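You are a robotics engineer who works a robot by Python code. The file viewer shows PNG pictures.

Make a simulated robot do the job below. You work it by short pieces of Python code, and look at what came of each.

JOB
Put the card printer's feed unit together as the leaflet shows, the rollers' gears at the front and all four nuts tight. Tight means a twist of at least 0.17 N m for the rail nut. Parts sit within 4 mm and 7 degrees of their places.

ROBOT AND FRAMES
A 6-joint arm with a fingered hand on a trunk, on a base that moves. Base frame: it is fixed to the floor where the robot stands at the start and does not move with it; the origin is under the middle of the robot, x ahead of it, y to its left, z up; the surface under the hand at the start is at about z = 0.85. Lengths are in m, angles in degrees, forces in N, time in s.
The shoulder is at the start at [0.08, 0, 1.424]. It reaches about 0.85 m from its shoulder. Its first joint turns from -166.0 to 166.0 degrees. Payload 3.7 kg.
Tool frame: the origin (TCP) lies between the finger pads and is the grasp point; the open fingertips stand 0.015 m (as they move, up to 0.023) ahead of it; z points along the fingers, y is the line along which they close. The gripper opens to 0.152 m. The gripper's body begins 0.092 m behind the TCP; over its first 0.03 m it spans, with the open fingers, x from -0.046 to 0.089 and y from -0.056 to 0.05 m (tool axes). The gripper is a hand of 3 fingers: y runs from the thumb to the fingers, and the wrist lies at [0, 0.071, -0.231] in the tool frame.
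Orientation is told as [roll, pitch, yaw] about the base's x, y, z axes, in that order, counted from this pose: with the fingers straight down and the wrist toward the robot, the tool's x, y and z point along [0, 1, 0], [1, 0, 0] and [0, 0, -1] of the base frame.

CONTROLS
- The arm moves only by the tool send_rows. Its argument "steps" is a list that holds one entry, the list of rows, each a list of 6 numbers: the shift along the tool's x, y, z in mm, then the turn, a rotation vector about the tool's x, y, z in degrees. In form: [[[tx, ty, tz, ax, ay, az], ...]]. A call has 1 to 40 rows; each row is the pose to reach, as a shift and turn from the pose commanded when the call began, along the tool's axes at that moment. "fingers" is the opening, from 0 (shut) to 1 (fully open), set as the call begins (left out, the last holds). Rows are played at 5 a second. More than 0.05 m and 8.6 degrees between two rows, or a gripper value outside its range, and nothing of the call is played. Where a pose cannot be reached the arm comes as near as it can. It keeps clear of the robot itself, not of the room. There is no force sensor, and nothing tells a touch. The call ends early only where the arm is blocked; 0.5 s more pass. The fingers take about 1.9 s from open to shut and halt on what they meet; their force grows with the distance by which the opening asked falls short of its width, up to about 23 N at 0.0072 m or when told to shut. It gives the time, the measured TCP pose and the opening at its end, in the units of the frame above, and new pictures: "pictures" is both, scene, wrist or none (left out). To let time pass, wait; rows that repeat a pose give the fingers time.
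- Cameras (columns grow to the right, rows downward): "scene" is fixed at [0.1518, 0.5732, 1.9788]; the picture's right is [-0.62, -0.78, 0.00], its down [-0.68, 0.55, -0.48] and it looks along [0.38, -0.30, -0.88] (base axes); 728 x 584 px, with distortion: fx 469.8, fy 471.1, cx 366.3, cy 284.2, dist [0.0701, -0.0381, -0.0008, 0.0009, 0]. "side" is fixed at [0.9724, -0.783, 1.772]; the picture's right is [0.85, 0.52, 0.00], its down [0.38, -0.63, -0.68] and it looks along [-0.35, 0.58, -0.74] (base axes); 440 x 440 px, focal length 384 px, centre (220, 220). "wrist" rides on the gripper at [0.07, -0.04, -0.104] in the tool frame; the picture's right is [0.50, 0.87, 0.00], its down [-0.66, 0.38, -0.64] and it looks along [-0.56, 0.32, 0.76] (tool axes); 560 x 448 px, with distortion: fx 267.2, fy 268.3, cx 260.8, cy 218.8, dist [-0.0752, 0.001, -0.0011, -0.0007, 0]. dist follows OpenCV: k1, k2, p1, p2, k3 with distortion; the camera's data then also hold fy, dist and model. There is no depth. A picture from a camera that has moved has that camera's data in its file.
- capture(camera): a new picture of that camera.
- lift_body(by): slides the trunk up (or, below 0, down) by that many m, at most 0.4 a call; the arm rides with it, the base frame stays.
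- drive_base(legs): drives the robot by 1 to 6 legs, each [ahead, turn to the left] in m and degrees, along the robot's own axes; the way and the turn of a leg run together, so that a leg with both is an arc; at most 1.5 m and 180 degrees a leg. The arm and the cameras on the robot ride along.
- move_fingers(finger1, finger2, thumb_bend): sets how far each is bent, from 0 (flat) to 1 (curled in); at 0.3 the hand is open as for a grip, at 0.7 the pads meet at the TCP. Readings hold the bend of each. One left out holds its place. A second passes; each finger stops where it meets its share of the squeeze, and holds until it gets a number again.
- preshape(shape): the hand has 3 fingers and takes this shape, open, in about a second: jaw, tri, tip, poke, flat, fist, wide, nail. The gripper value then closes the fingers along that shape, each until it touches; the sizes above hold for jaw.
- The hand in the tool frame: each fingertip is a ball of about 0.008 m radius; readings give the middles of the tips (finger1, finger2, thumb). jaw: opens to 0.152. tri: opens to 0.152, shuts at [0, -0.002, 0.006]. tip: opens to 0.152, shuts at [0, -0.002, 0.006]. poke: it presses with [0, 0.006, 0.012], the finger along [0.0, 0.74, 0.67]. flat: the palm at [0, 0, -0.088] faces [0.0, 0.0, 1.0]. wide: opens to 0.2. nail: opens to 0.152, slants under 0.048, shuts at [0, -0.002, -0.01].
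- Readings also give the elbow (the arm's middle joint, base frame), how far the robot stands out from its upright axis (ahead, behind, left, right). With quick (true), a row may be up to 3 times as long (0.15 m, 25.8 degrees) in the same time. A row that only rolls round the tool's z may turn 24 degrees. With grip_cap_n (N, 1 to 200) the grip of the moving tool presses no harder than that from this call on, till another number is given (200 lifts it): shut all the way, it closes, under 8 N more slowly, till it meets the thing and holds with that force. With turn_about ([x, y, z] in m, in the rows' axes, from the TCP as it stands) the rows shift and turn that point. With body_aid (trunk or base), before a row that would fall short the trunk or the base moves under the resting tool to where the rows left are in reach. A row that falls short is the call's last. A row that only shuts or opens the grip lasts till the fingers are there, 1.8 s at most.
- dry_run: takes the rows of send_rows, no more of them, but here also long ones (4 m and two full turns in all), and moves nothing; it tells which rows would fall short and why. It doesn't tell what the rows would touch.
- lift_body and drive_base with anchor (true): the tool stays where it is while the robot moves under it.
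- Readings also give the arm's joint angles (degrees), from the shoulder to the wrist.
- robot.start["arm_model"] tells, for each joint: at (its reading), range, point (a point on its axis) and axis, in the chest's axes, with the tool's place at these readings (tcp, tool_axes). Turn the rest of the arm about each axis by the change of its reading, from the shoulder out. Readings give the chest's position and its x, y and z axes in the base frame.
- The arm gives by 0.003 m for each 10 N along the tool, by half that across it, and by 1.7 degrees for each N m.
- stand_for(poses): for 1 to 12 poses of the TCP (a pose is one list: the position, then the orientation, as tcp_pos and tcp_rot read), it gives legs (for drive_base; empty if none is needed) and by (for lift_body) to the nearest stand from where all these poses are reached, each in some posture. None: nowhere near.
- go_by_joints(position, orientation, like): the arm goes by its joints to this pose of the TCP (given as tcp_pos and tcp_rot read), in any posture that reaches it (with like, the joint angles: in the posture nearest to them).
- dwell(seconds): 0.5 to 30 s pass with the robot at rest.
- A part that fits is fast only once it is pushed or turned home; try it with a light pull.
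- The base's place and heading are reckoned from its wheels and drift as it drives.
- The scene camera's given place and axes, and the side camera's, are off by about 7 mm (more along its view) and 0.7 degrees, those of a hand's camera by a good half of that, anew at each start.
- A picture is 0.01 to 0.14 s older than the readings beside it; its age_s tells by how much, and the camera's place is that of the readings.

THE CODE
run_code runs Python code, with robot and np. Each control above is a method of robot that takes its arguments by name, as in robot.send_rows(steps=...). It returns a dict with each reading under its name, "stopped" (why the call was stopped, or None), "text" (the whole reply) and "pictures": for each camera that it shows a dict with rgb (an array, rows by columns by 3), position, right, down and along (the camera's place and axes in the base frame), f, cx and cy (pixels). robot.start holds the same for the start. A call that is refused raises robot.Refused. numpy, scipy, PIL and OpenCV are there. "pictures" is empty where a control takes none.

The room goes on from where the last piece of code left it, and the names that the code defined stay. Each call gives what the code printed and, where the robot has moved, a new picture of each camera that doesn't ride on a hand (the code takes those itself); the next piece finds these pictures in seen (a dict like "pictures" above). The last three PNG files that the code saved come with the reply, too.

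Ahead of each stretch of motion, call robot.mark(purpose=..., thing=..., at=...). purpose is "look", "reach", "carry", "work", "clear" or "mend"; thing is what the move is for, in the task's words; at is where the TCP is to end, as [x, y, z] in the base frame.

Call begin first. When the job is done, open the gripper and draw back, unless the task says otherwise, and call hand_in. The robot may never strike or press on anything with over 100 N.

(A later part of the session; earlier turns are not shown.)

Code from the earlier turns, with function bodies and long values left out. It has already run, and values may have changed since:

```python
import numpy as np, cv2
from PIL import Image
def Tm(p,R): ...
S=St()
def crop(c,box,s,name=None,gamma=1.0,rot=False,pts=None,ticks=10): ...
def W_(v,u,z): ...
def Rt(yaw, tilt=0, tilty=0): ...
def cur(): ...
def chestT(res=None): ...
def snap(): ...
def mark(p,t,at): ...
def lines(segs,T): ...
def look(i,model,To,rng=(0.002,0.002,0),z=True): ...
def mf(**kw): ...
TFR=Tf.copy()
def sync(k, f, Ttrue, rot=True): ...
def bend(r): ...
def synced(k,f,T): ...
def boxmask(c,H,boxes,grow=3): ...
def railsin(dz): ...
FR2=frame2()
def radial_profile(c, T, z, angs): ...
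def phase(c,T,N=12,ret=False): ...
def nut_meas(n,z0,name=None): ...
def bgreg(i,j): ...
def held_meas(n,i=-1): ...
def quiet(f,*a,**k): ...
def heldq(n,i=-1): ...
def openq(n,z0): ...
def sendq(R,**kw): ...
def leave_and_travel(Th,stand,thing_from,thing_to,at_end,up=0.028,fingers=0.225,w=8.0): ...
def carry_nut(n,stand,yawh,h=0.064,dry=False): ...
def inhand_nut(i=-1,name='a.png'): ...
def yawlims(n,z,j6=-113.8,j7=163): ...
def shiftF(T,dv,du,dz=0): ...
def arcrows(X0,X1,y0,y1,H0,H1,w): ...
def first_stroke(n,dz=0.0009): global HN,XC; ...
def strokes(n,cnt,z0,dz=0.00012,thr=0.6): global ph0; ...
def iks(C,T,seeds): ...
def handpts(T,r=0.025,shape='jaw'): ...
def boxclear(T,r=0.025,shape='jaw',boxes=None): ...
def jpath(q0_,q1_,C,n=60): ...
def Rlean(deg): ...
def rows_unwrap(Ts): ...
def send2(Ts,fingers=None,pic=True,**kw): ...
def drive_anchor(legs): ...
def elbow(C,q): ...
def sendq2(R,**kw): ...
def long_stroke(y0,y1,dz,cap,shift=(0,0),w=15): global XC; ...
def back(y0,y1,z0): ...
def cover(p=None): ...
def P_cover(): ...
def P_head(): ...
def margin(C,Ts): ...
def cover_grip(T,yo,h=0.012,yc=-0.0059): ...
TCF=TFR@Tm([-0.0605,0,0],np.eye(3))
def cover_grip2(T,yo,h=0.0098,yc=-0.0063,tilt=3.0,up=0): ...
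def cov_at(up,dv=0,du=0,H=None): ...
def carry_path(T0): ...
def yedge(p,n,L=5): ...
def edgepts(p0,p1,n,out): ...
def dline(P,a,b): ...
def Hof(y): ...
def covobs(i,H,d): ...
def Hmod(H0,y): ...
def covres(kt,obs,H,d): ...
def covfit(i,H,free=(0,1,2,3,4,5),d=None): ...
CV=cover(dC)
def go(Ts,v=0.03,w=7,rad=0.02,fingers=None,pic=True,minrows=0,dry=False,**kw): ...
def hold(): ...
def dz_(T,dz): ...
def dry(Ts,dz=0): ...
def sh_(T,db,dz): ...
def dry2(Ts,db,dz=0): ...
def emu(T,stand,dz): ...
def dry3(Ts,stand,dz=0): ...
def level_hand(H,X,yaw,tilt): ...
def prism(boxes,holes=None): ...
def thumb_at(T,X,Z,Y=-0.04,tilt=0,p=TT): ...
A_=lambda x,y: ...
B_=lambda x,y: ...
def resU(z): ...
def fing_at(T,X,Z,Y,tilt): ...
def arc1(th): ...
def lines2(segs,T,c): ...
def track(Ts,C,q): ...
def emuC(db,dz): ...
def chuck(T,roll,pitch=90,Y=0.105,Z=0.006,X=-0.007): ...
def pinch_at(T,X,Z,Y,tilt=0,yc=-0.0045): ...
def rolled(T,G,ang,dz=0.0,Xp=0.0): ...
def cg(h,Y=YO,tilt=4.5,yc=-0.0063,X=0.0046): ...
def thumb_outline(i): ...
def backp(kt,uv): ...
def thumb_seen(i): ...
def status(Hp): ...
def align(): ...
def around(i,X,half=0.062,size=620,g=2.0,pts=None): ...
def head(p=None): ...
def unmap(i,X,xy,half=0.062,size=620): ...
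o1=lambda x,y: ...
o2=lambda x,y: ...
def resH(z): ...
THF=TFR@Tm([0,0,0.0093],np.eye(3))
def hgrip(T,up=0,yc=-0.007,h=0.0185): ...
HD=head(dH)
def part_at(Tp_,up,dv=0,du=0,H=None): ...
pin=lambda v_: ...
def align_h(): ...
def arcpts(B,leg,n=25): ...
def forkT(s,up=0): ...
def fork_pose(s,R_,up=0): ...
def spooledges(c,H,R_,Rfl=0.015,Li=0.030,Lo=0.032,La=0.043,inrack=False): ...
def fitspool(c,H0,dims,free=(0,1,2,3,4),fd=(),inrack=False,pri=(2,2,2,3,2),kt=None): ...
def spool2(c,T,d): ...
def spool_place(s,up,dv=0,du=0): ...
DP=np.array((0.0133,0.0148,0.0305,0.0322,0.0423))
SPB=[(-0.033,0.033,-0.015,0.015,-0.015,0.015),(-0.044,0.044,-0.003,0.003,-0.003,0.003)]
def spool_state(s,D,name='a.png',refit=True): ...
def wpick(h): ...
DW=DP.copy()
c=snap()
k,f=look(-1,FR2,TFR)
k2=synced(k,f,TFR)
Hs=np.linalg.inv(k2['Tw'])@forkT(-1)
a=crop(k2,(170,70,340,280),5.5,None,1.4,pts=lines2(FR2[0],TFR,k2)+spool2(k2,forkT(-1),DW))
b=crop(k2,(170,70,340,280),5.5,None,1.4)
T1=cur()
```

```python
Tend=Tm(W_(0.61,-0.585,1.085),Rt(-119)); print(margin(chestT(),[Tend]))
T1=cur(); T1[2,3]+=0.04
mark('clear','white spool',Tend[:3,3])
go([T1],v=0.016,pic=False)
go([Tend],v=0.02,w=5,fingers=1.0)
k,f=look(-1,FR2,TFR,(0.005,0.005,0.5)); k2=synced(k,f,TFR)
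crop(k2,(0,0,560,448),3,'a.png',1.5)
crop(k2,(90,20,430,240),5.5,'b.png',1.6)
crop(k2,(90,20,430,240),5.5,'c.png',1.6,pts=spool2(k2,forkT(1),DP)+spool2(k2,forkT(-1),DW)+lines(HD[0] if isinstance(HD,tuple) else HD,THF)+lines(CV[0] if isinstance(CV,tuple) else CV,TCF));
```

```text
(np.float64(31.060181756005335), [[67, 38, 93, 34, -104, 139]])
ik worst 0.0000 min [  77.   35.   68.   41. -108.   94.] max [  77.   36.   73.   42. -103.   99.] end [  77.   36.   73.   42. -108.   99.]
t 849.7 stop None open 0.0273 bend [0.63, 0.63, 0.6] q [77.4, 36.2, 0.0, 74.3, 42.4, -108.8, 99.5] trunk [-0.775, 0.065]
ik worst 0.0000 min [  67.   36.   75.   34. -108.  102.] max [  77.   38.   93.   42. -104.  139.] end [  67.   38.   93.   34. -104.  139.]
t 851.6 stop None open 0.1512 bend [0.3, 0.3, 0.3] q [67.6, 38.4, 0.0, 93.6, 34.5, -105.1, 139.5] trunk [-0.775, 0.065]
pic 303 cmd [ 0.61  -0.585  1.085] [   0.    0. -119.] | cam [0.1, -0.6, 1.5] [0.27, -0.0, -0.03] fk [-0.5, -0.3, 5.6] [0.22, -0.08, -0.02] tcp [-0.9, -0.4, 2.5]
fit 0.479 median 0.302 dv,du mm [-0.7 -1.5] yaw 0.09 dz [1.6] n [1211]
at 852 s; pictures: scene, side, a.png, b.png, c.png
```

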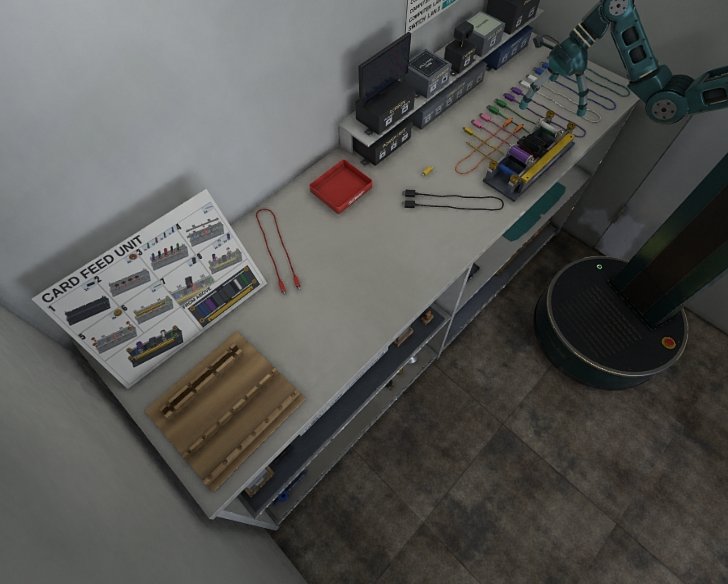

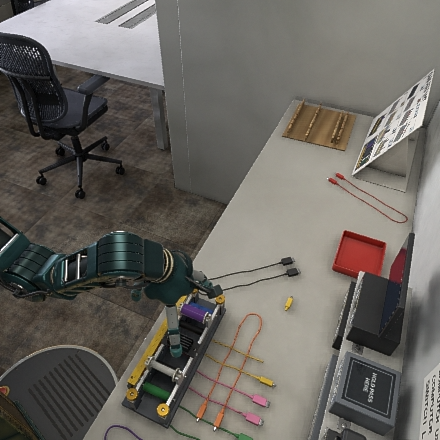

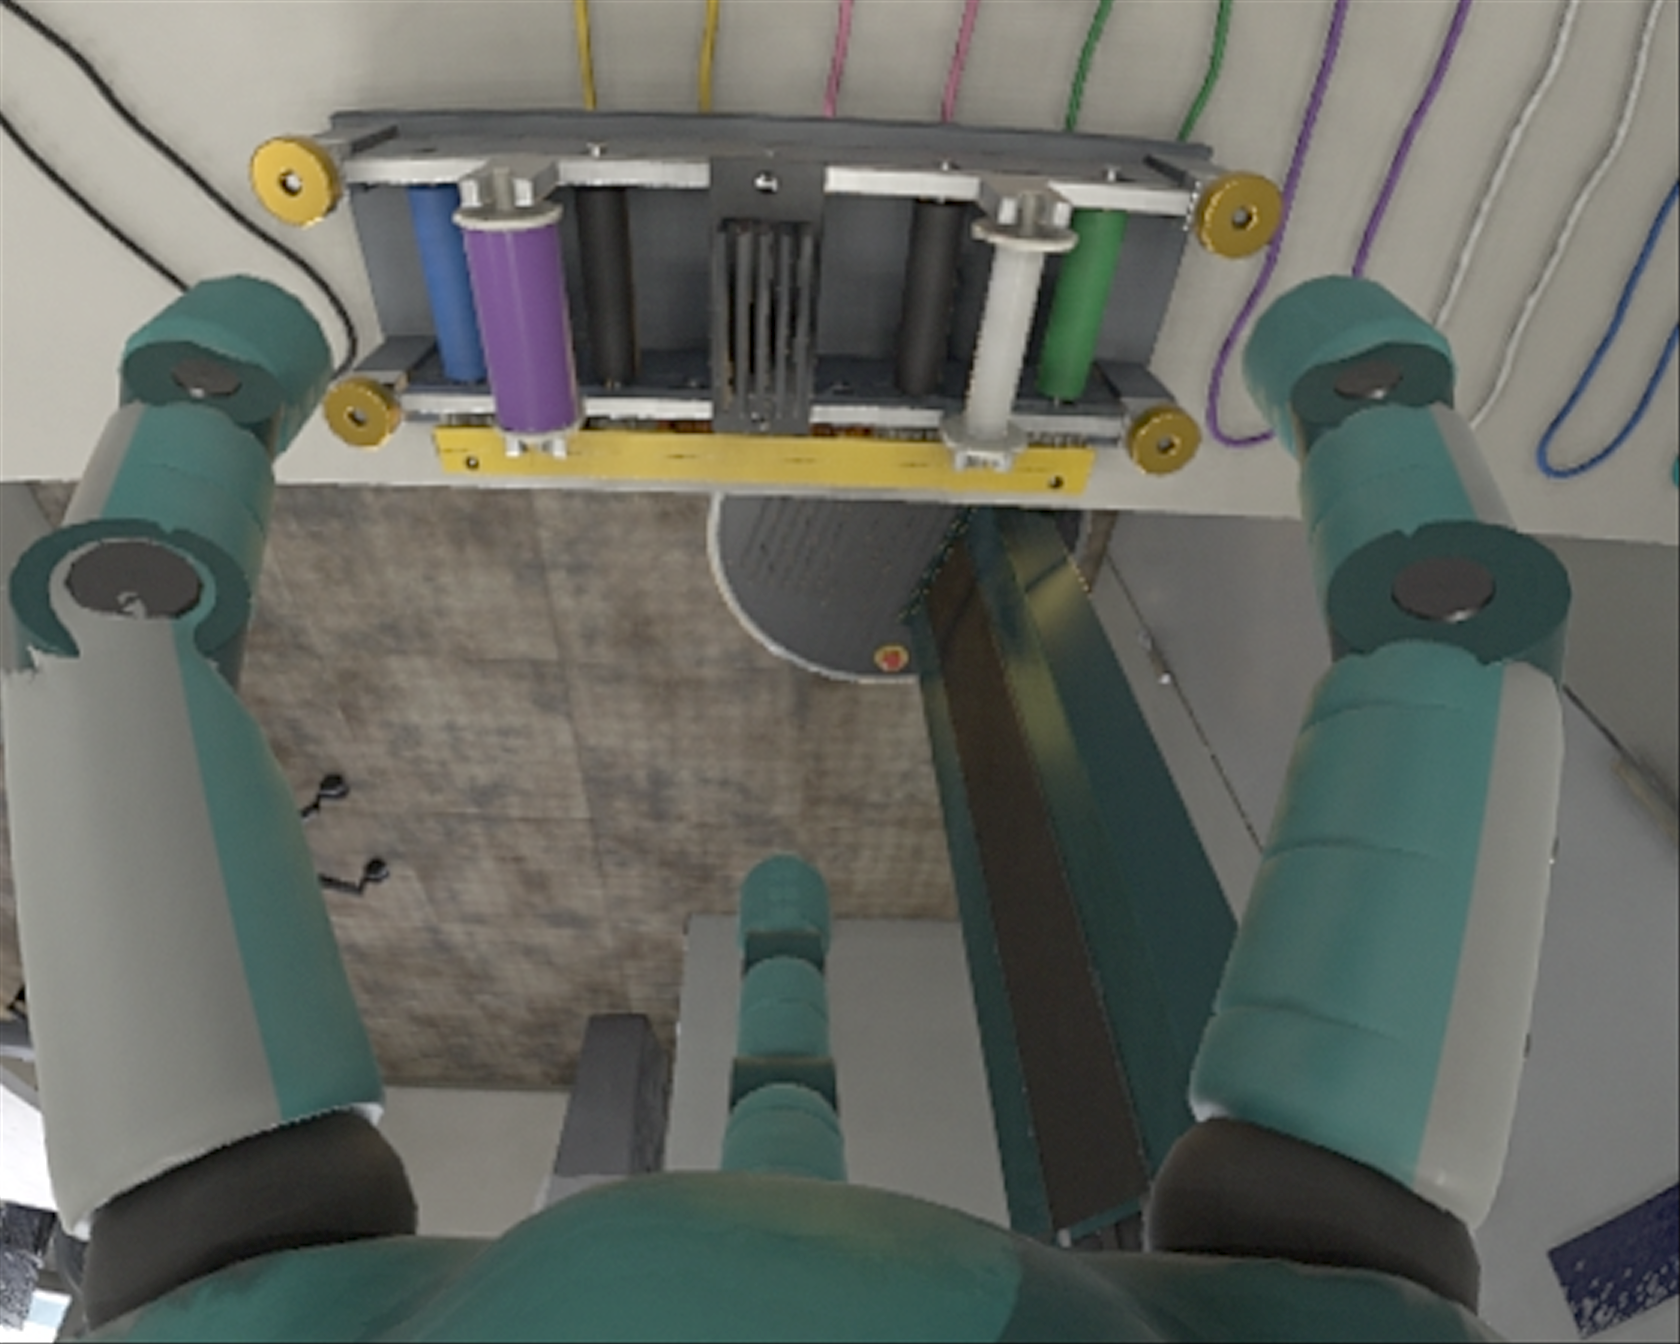

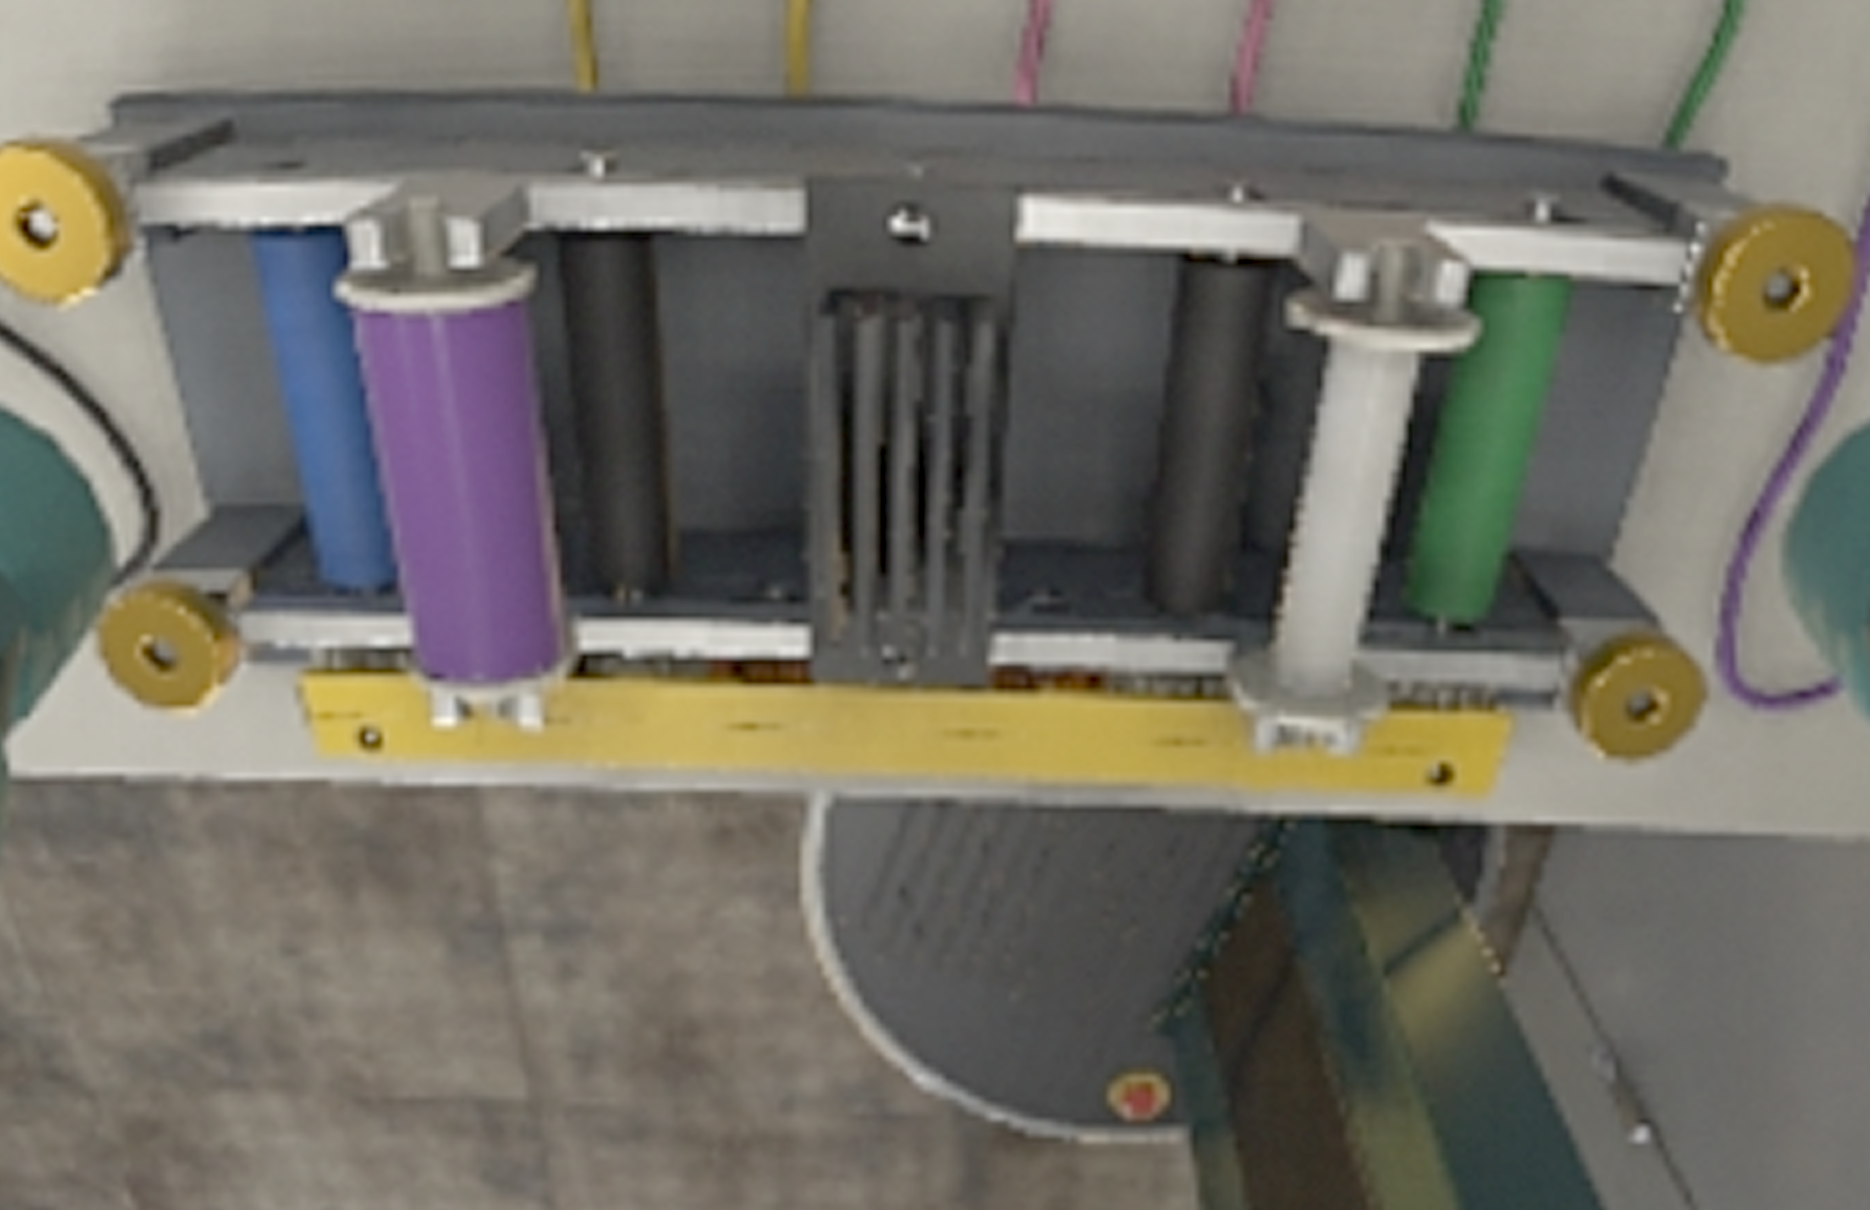

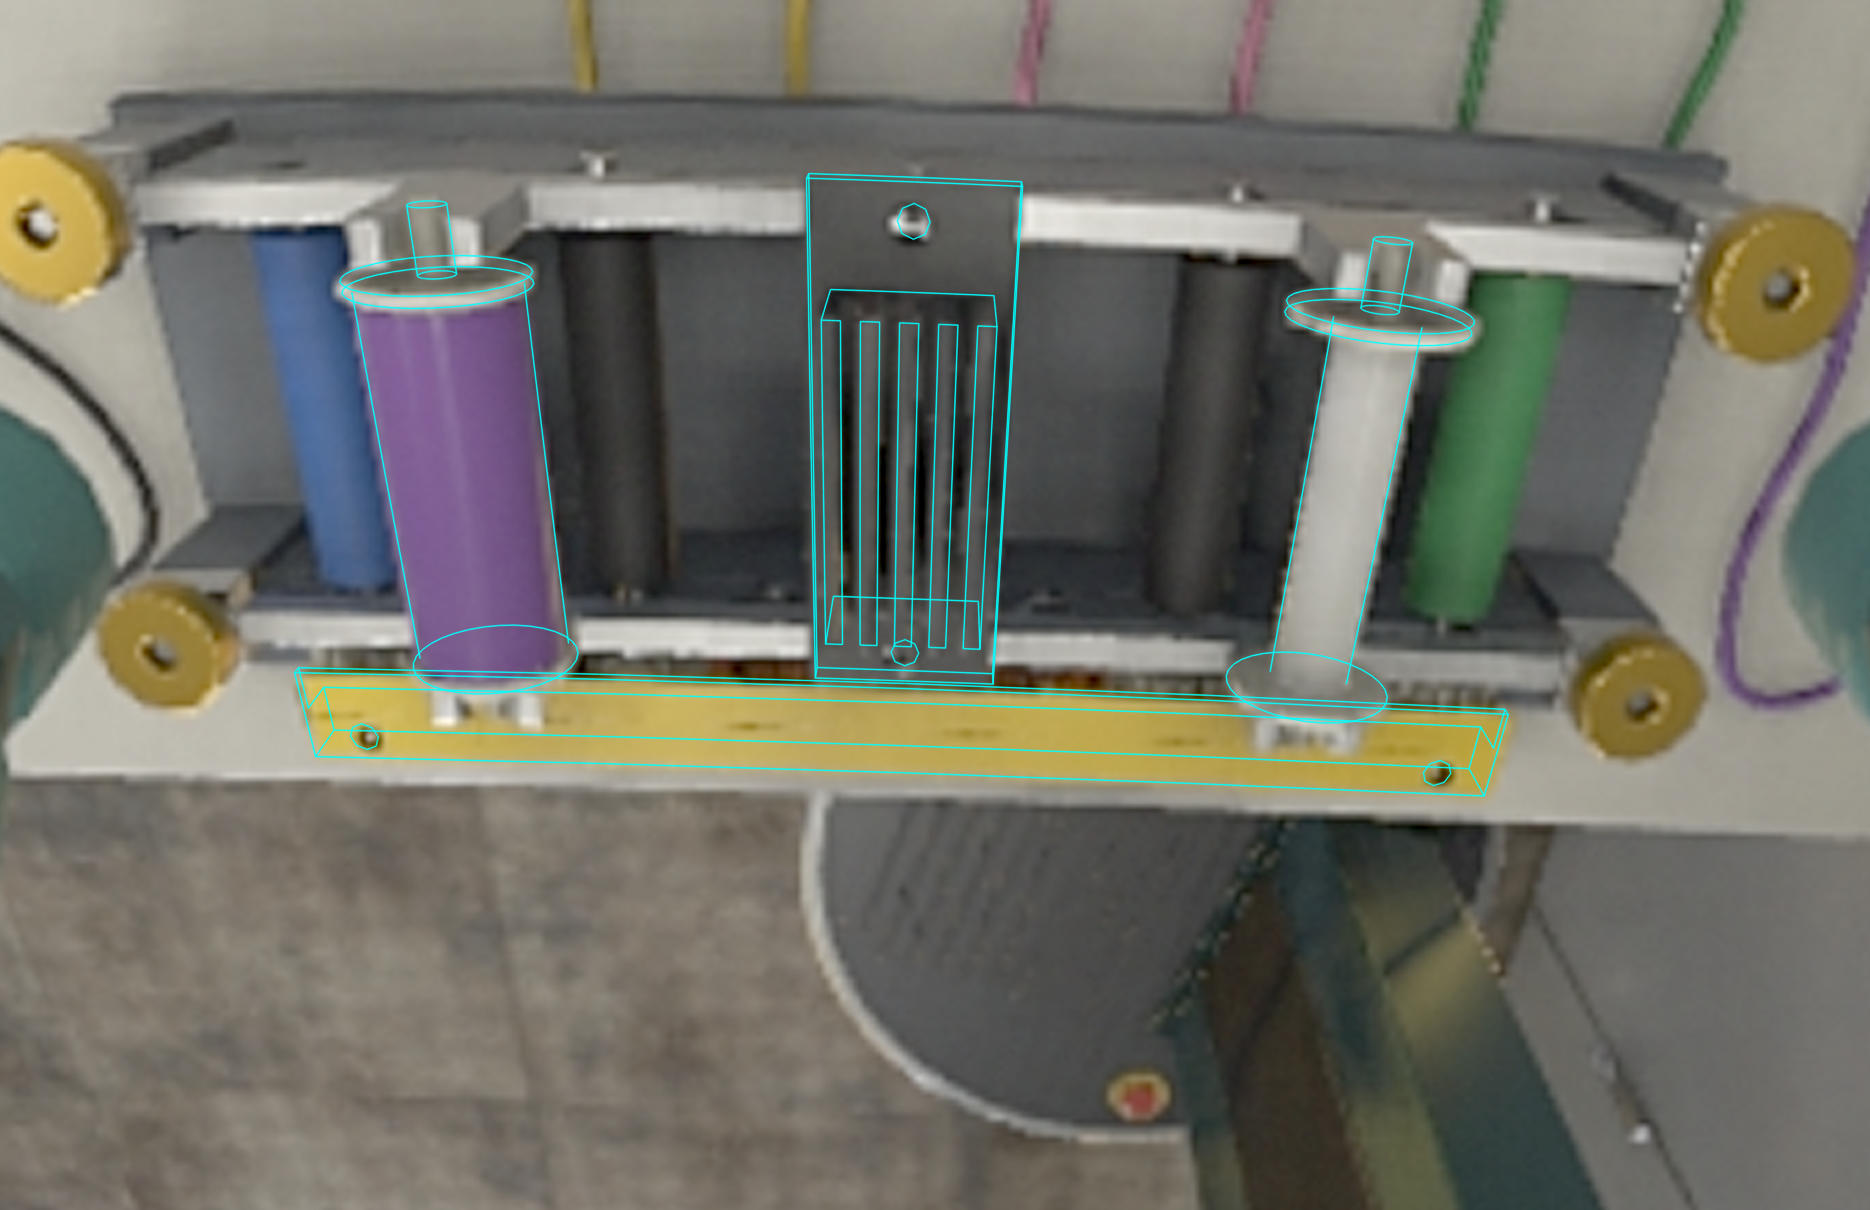

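```python
c1=robot.capture(camera='scene')['pictures']['scene']; c0=robot.start['pictures']['scene']
acc=np.mean([robot.capture(camera='scene')['pictures']['scene']['rgb'].astype(float) for _ in range(4)],0).astype(np.uint8)
src=np.float32([[32,298],[207,189],[268,285],[128,388]]); dst=np.float32([[0,0],[1500,0],[1500,1050],[0,1050]])
im=cv2.warpPerspective(acc,cv2.getPerspectiveTransform(src,dst),(1500,1050),flags=cv2.INTER_CUBIC)
Image.fromarray(np.clip(255*(im/255.)**(1/1.3),0,255).astype(np.uint8)).save('a.png')
a=crop(c0,(220,0,660,320),2.2,None,1.3); b=crop(c1,(220,0,660,320),2.2,None,1.3)
Image.fromarray(np.hstack([a,b])).save('b.png')
a=crop(c0,(20,170,380,520),2.6,None,1.3); b=crop(c1,(20,170,380,520),2.6,None,1.3)
Image.fromarray(np.hstack([a,b])).save('c.png')
```

```text
at 852 s; pictures: a.png, b.png, c.png
```

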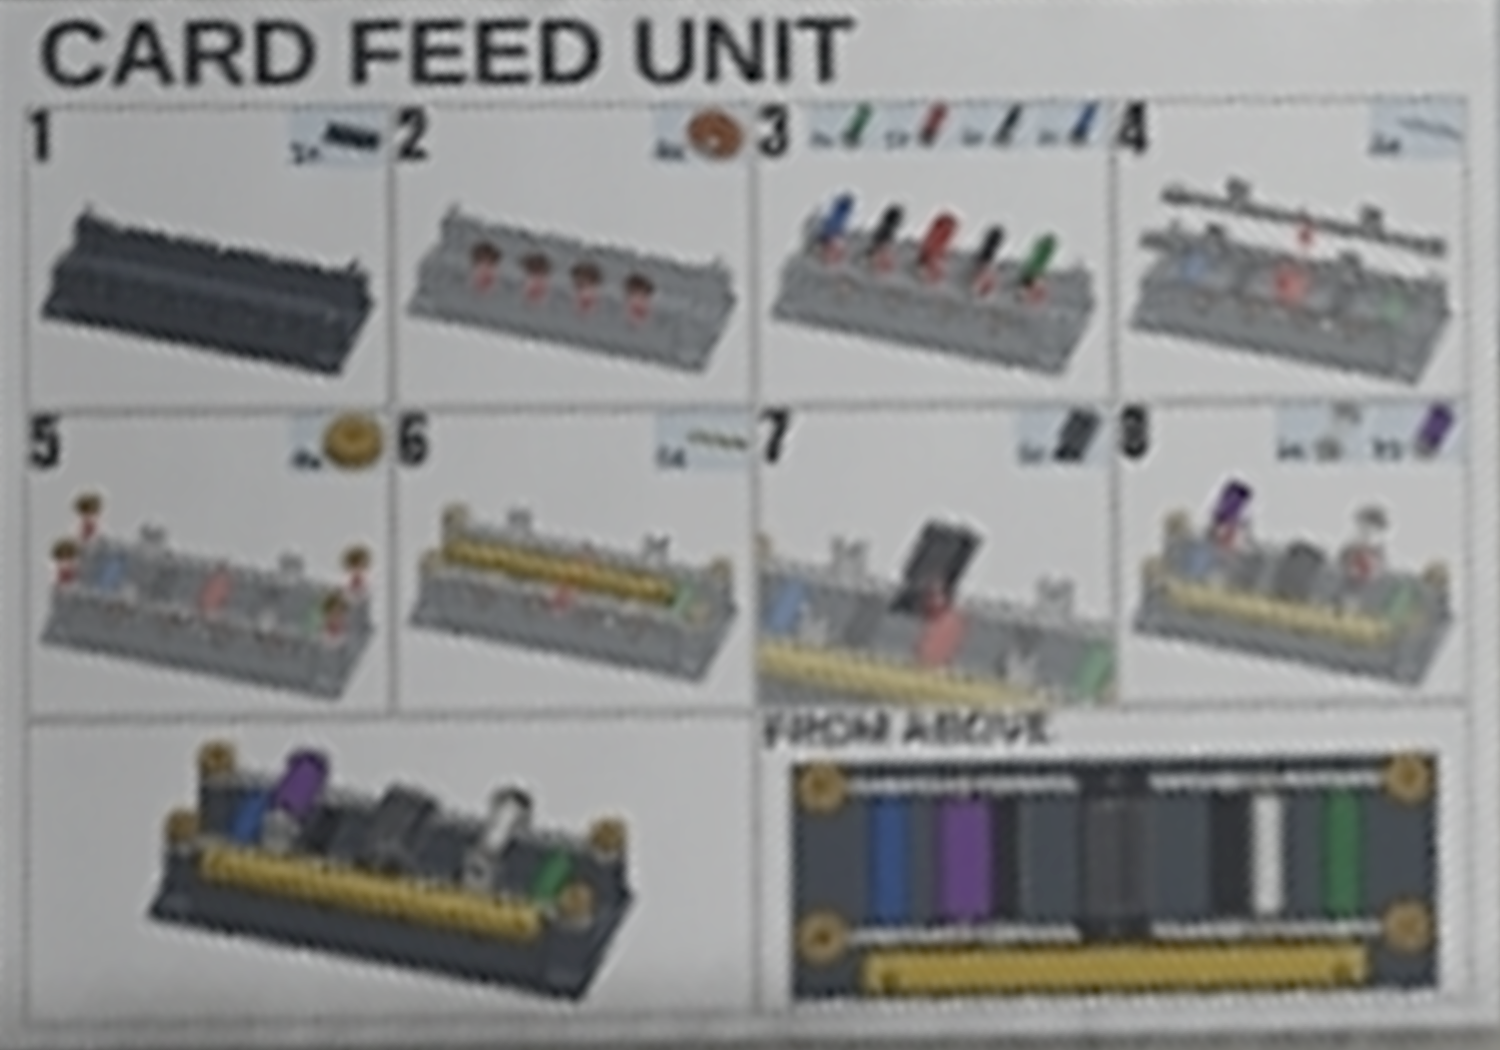

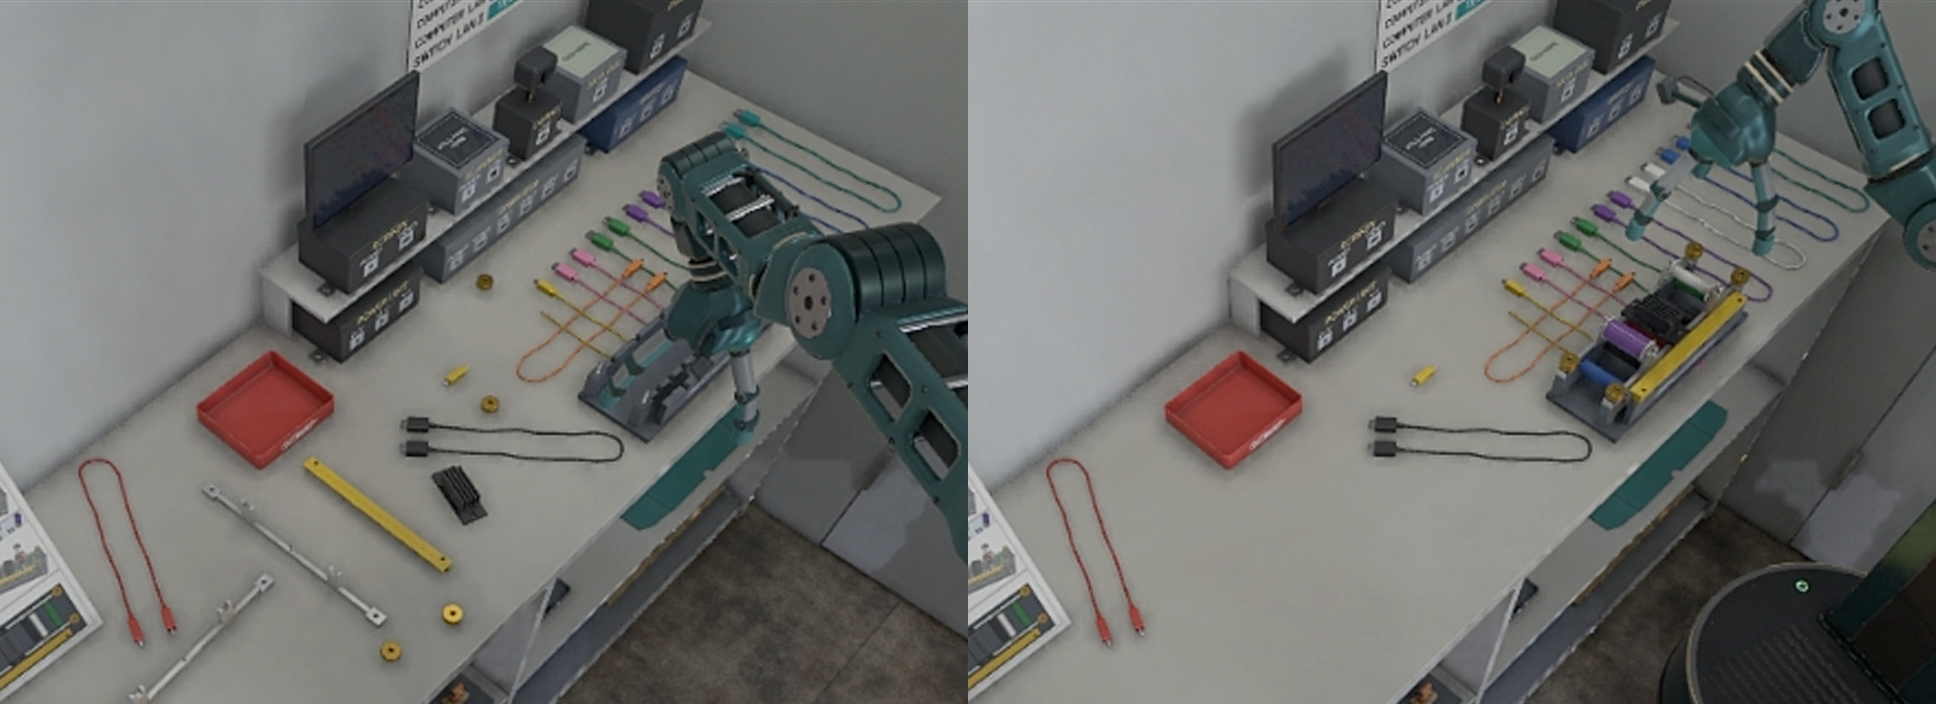

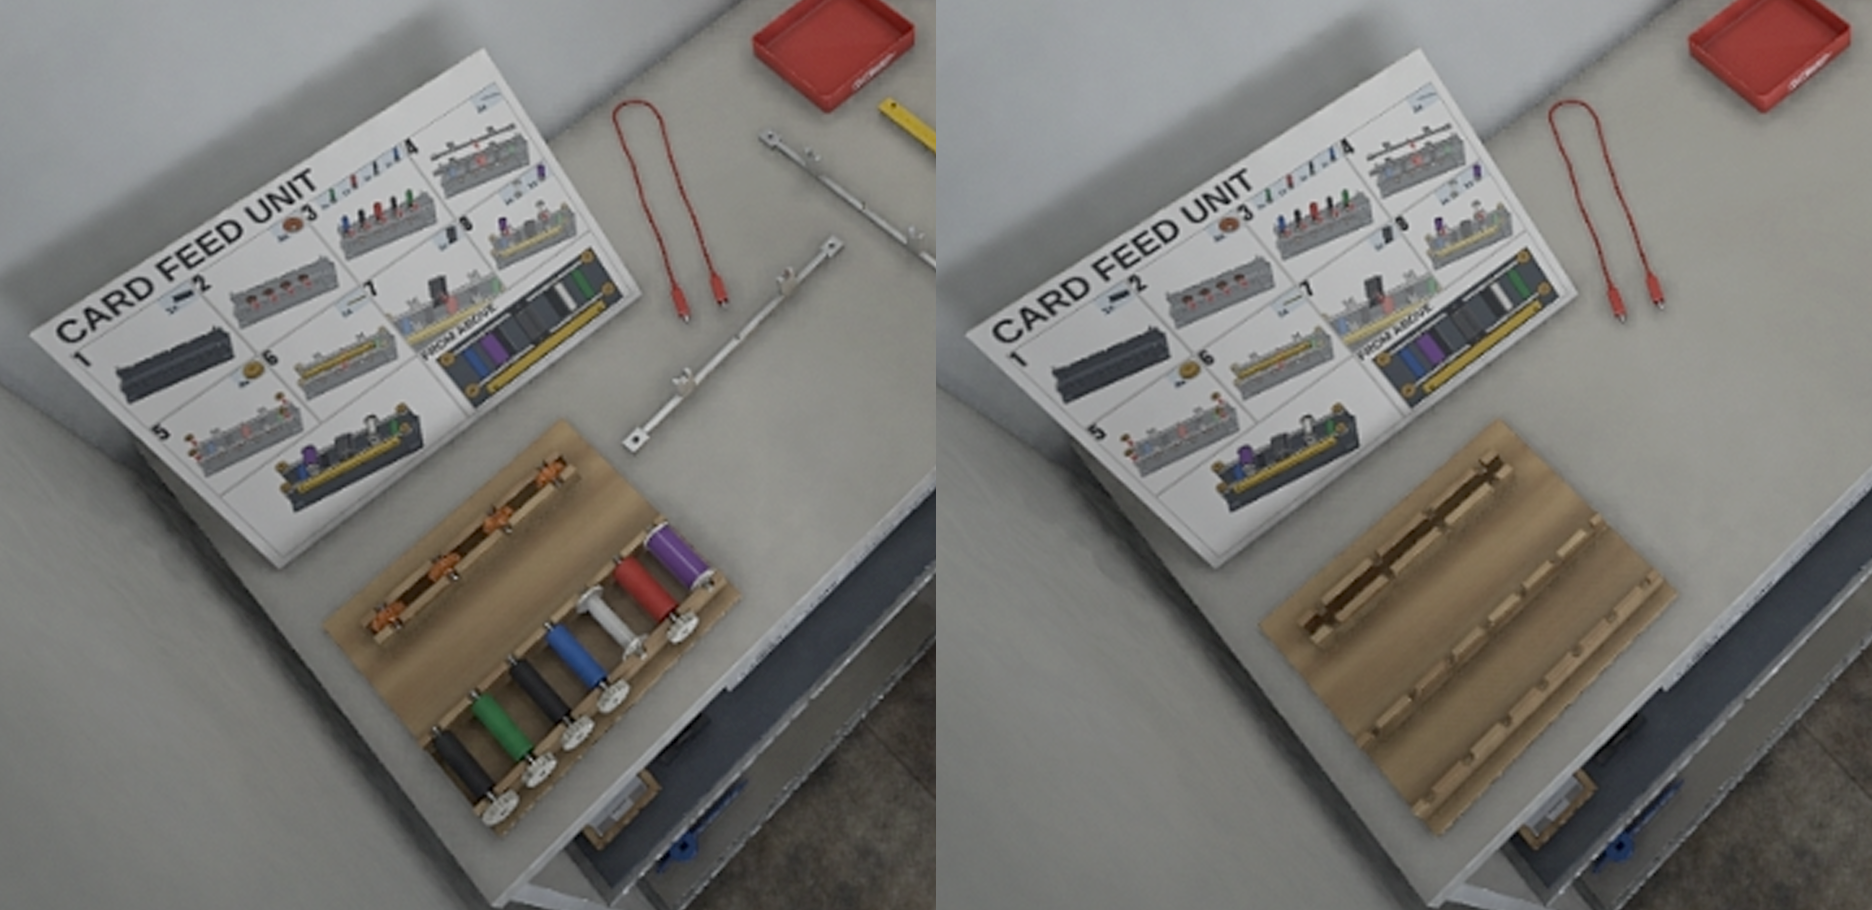

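Request:
hand_in()

```text
Handed in.
```

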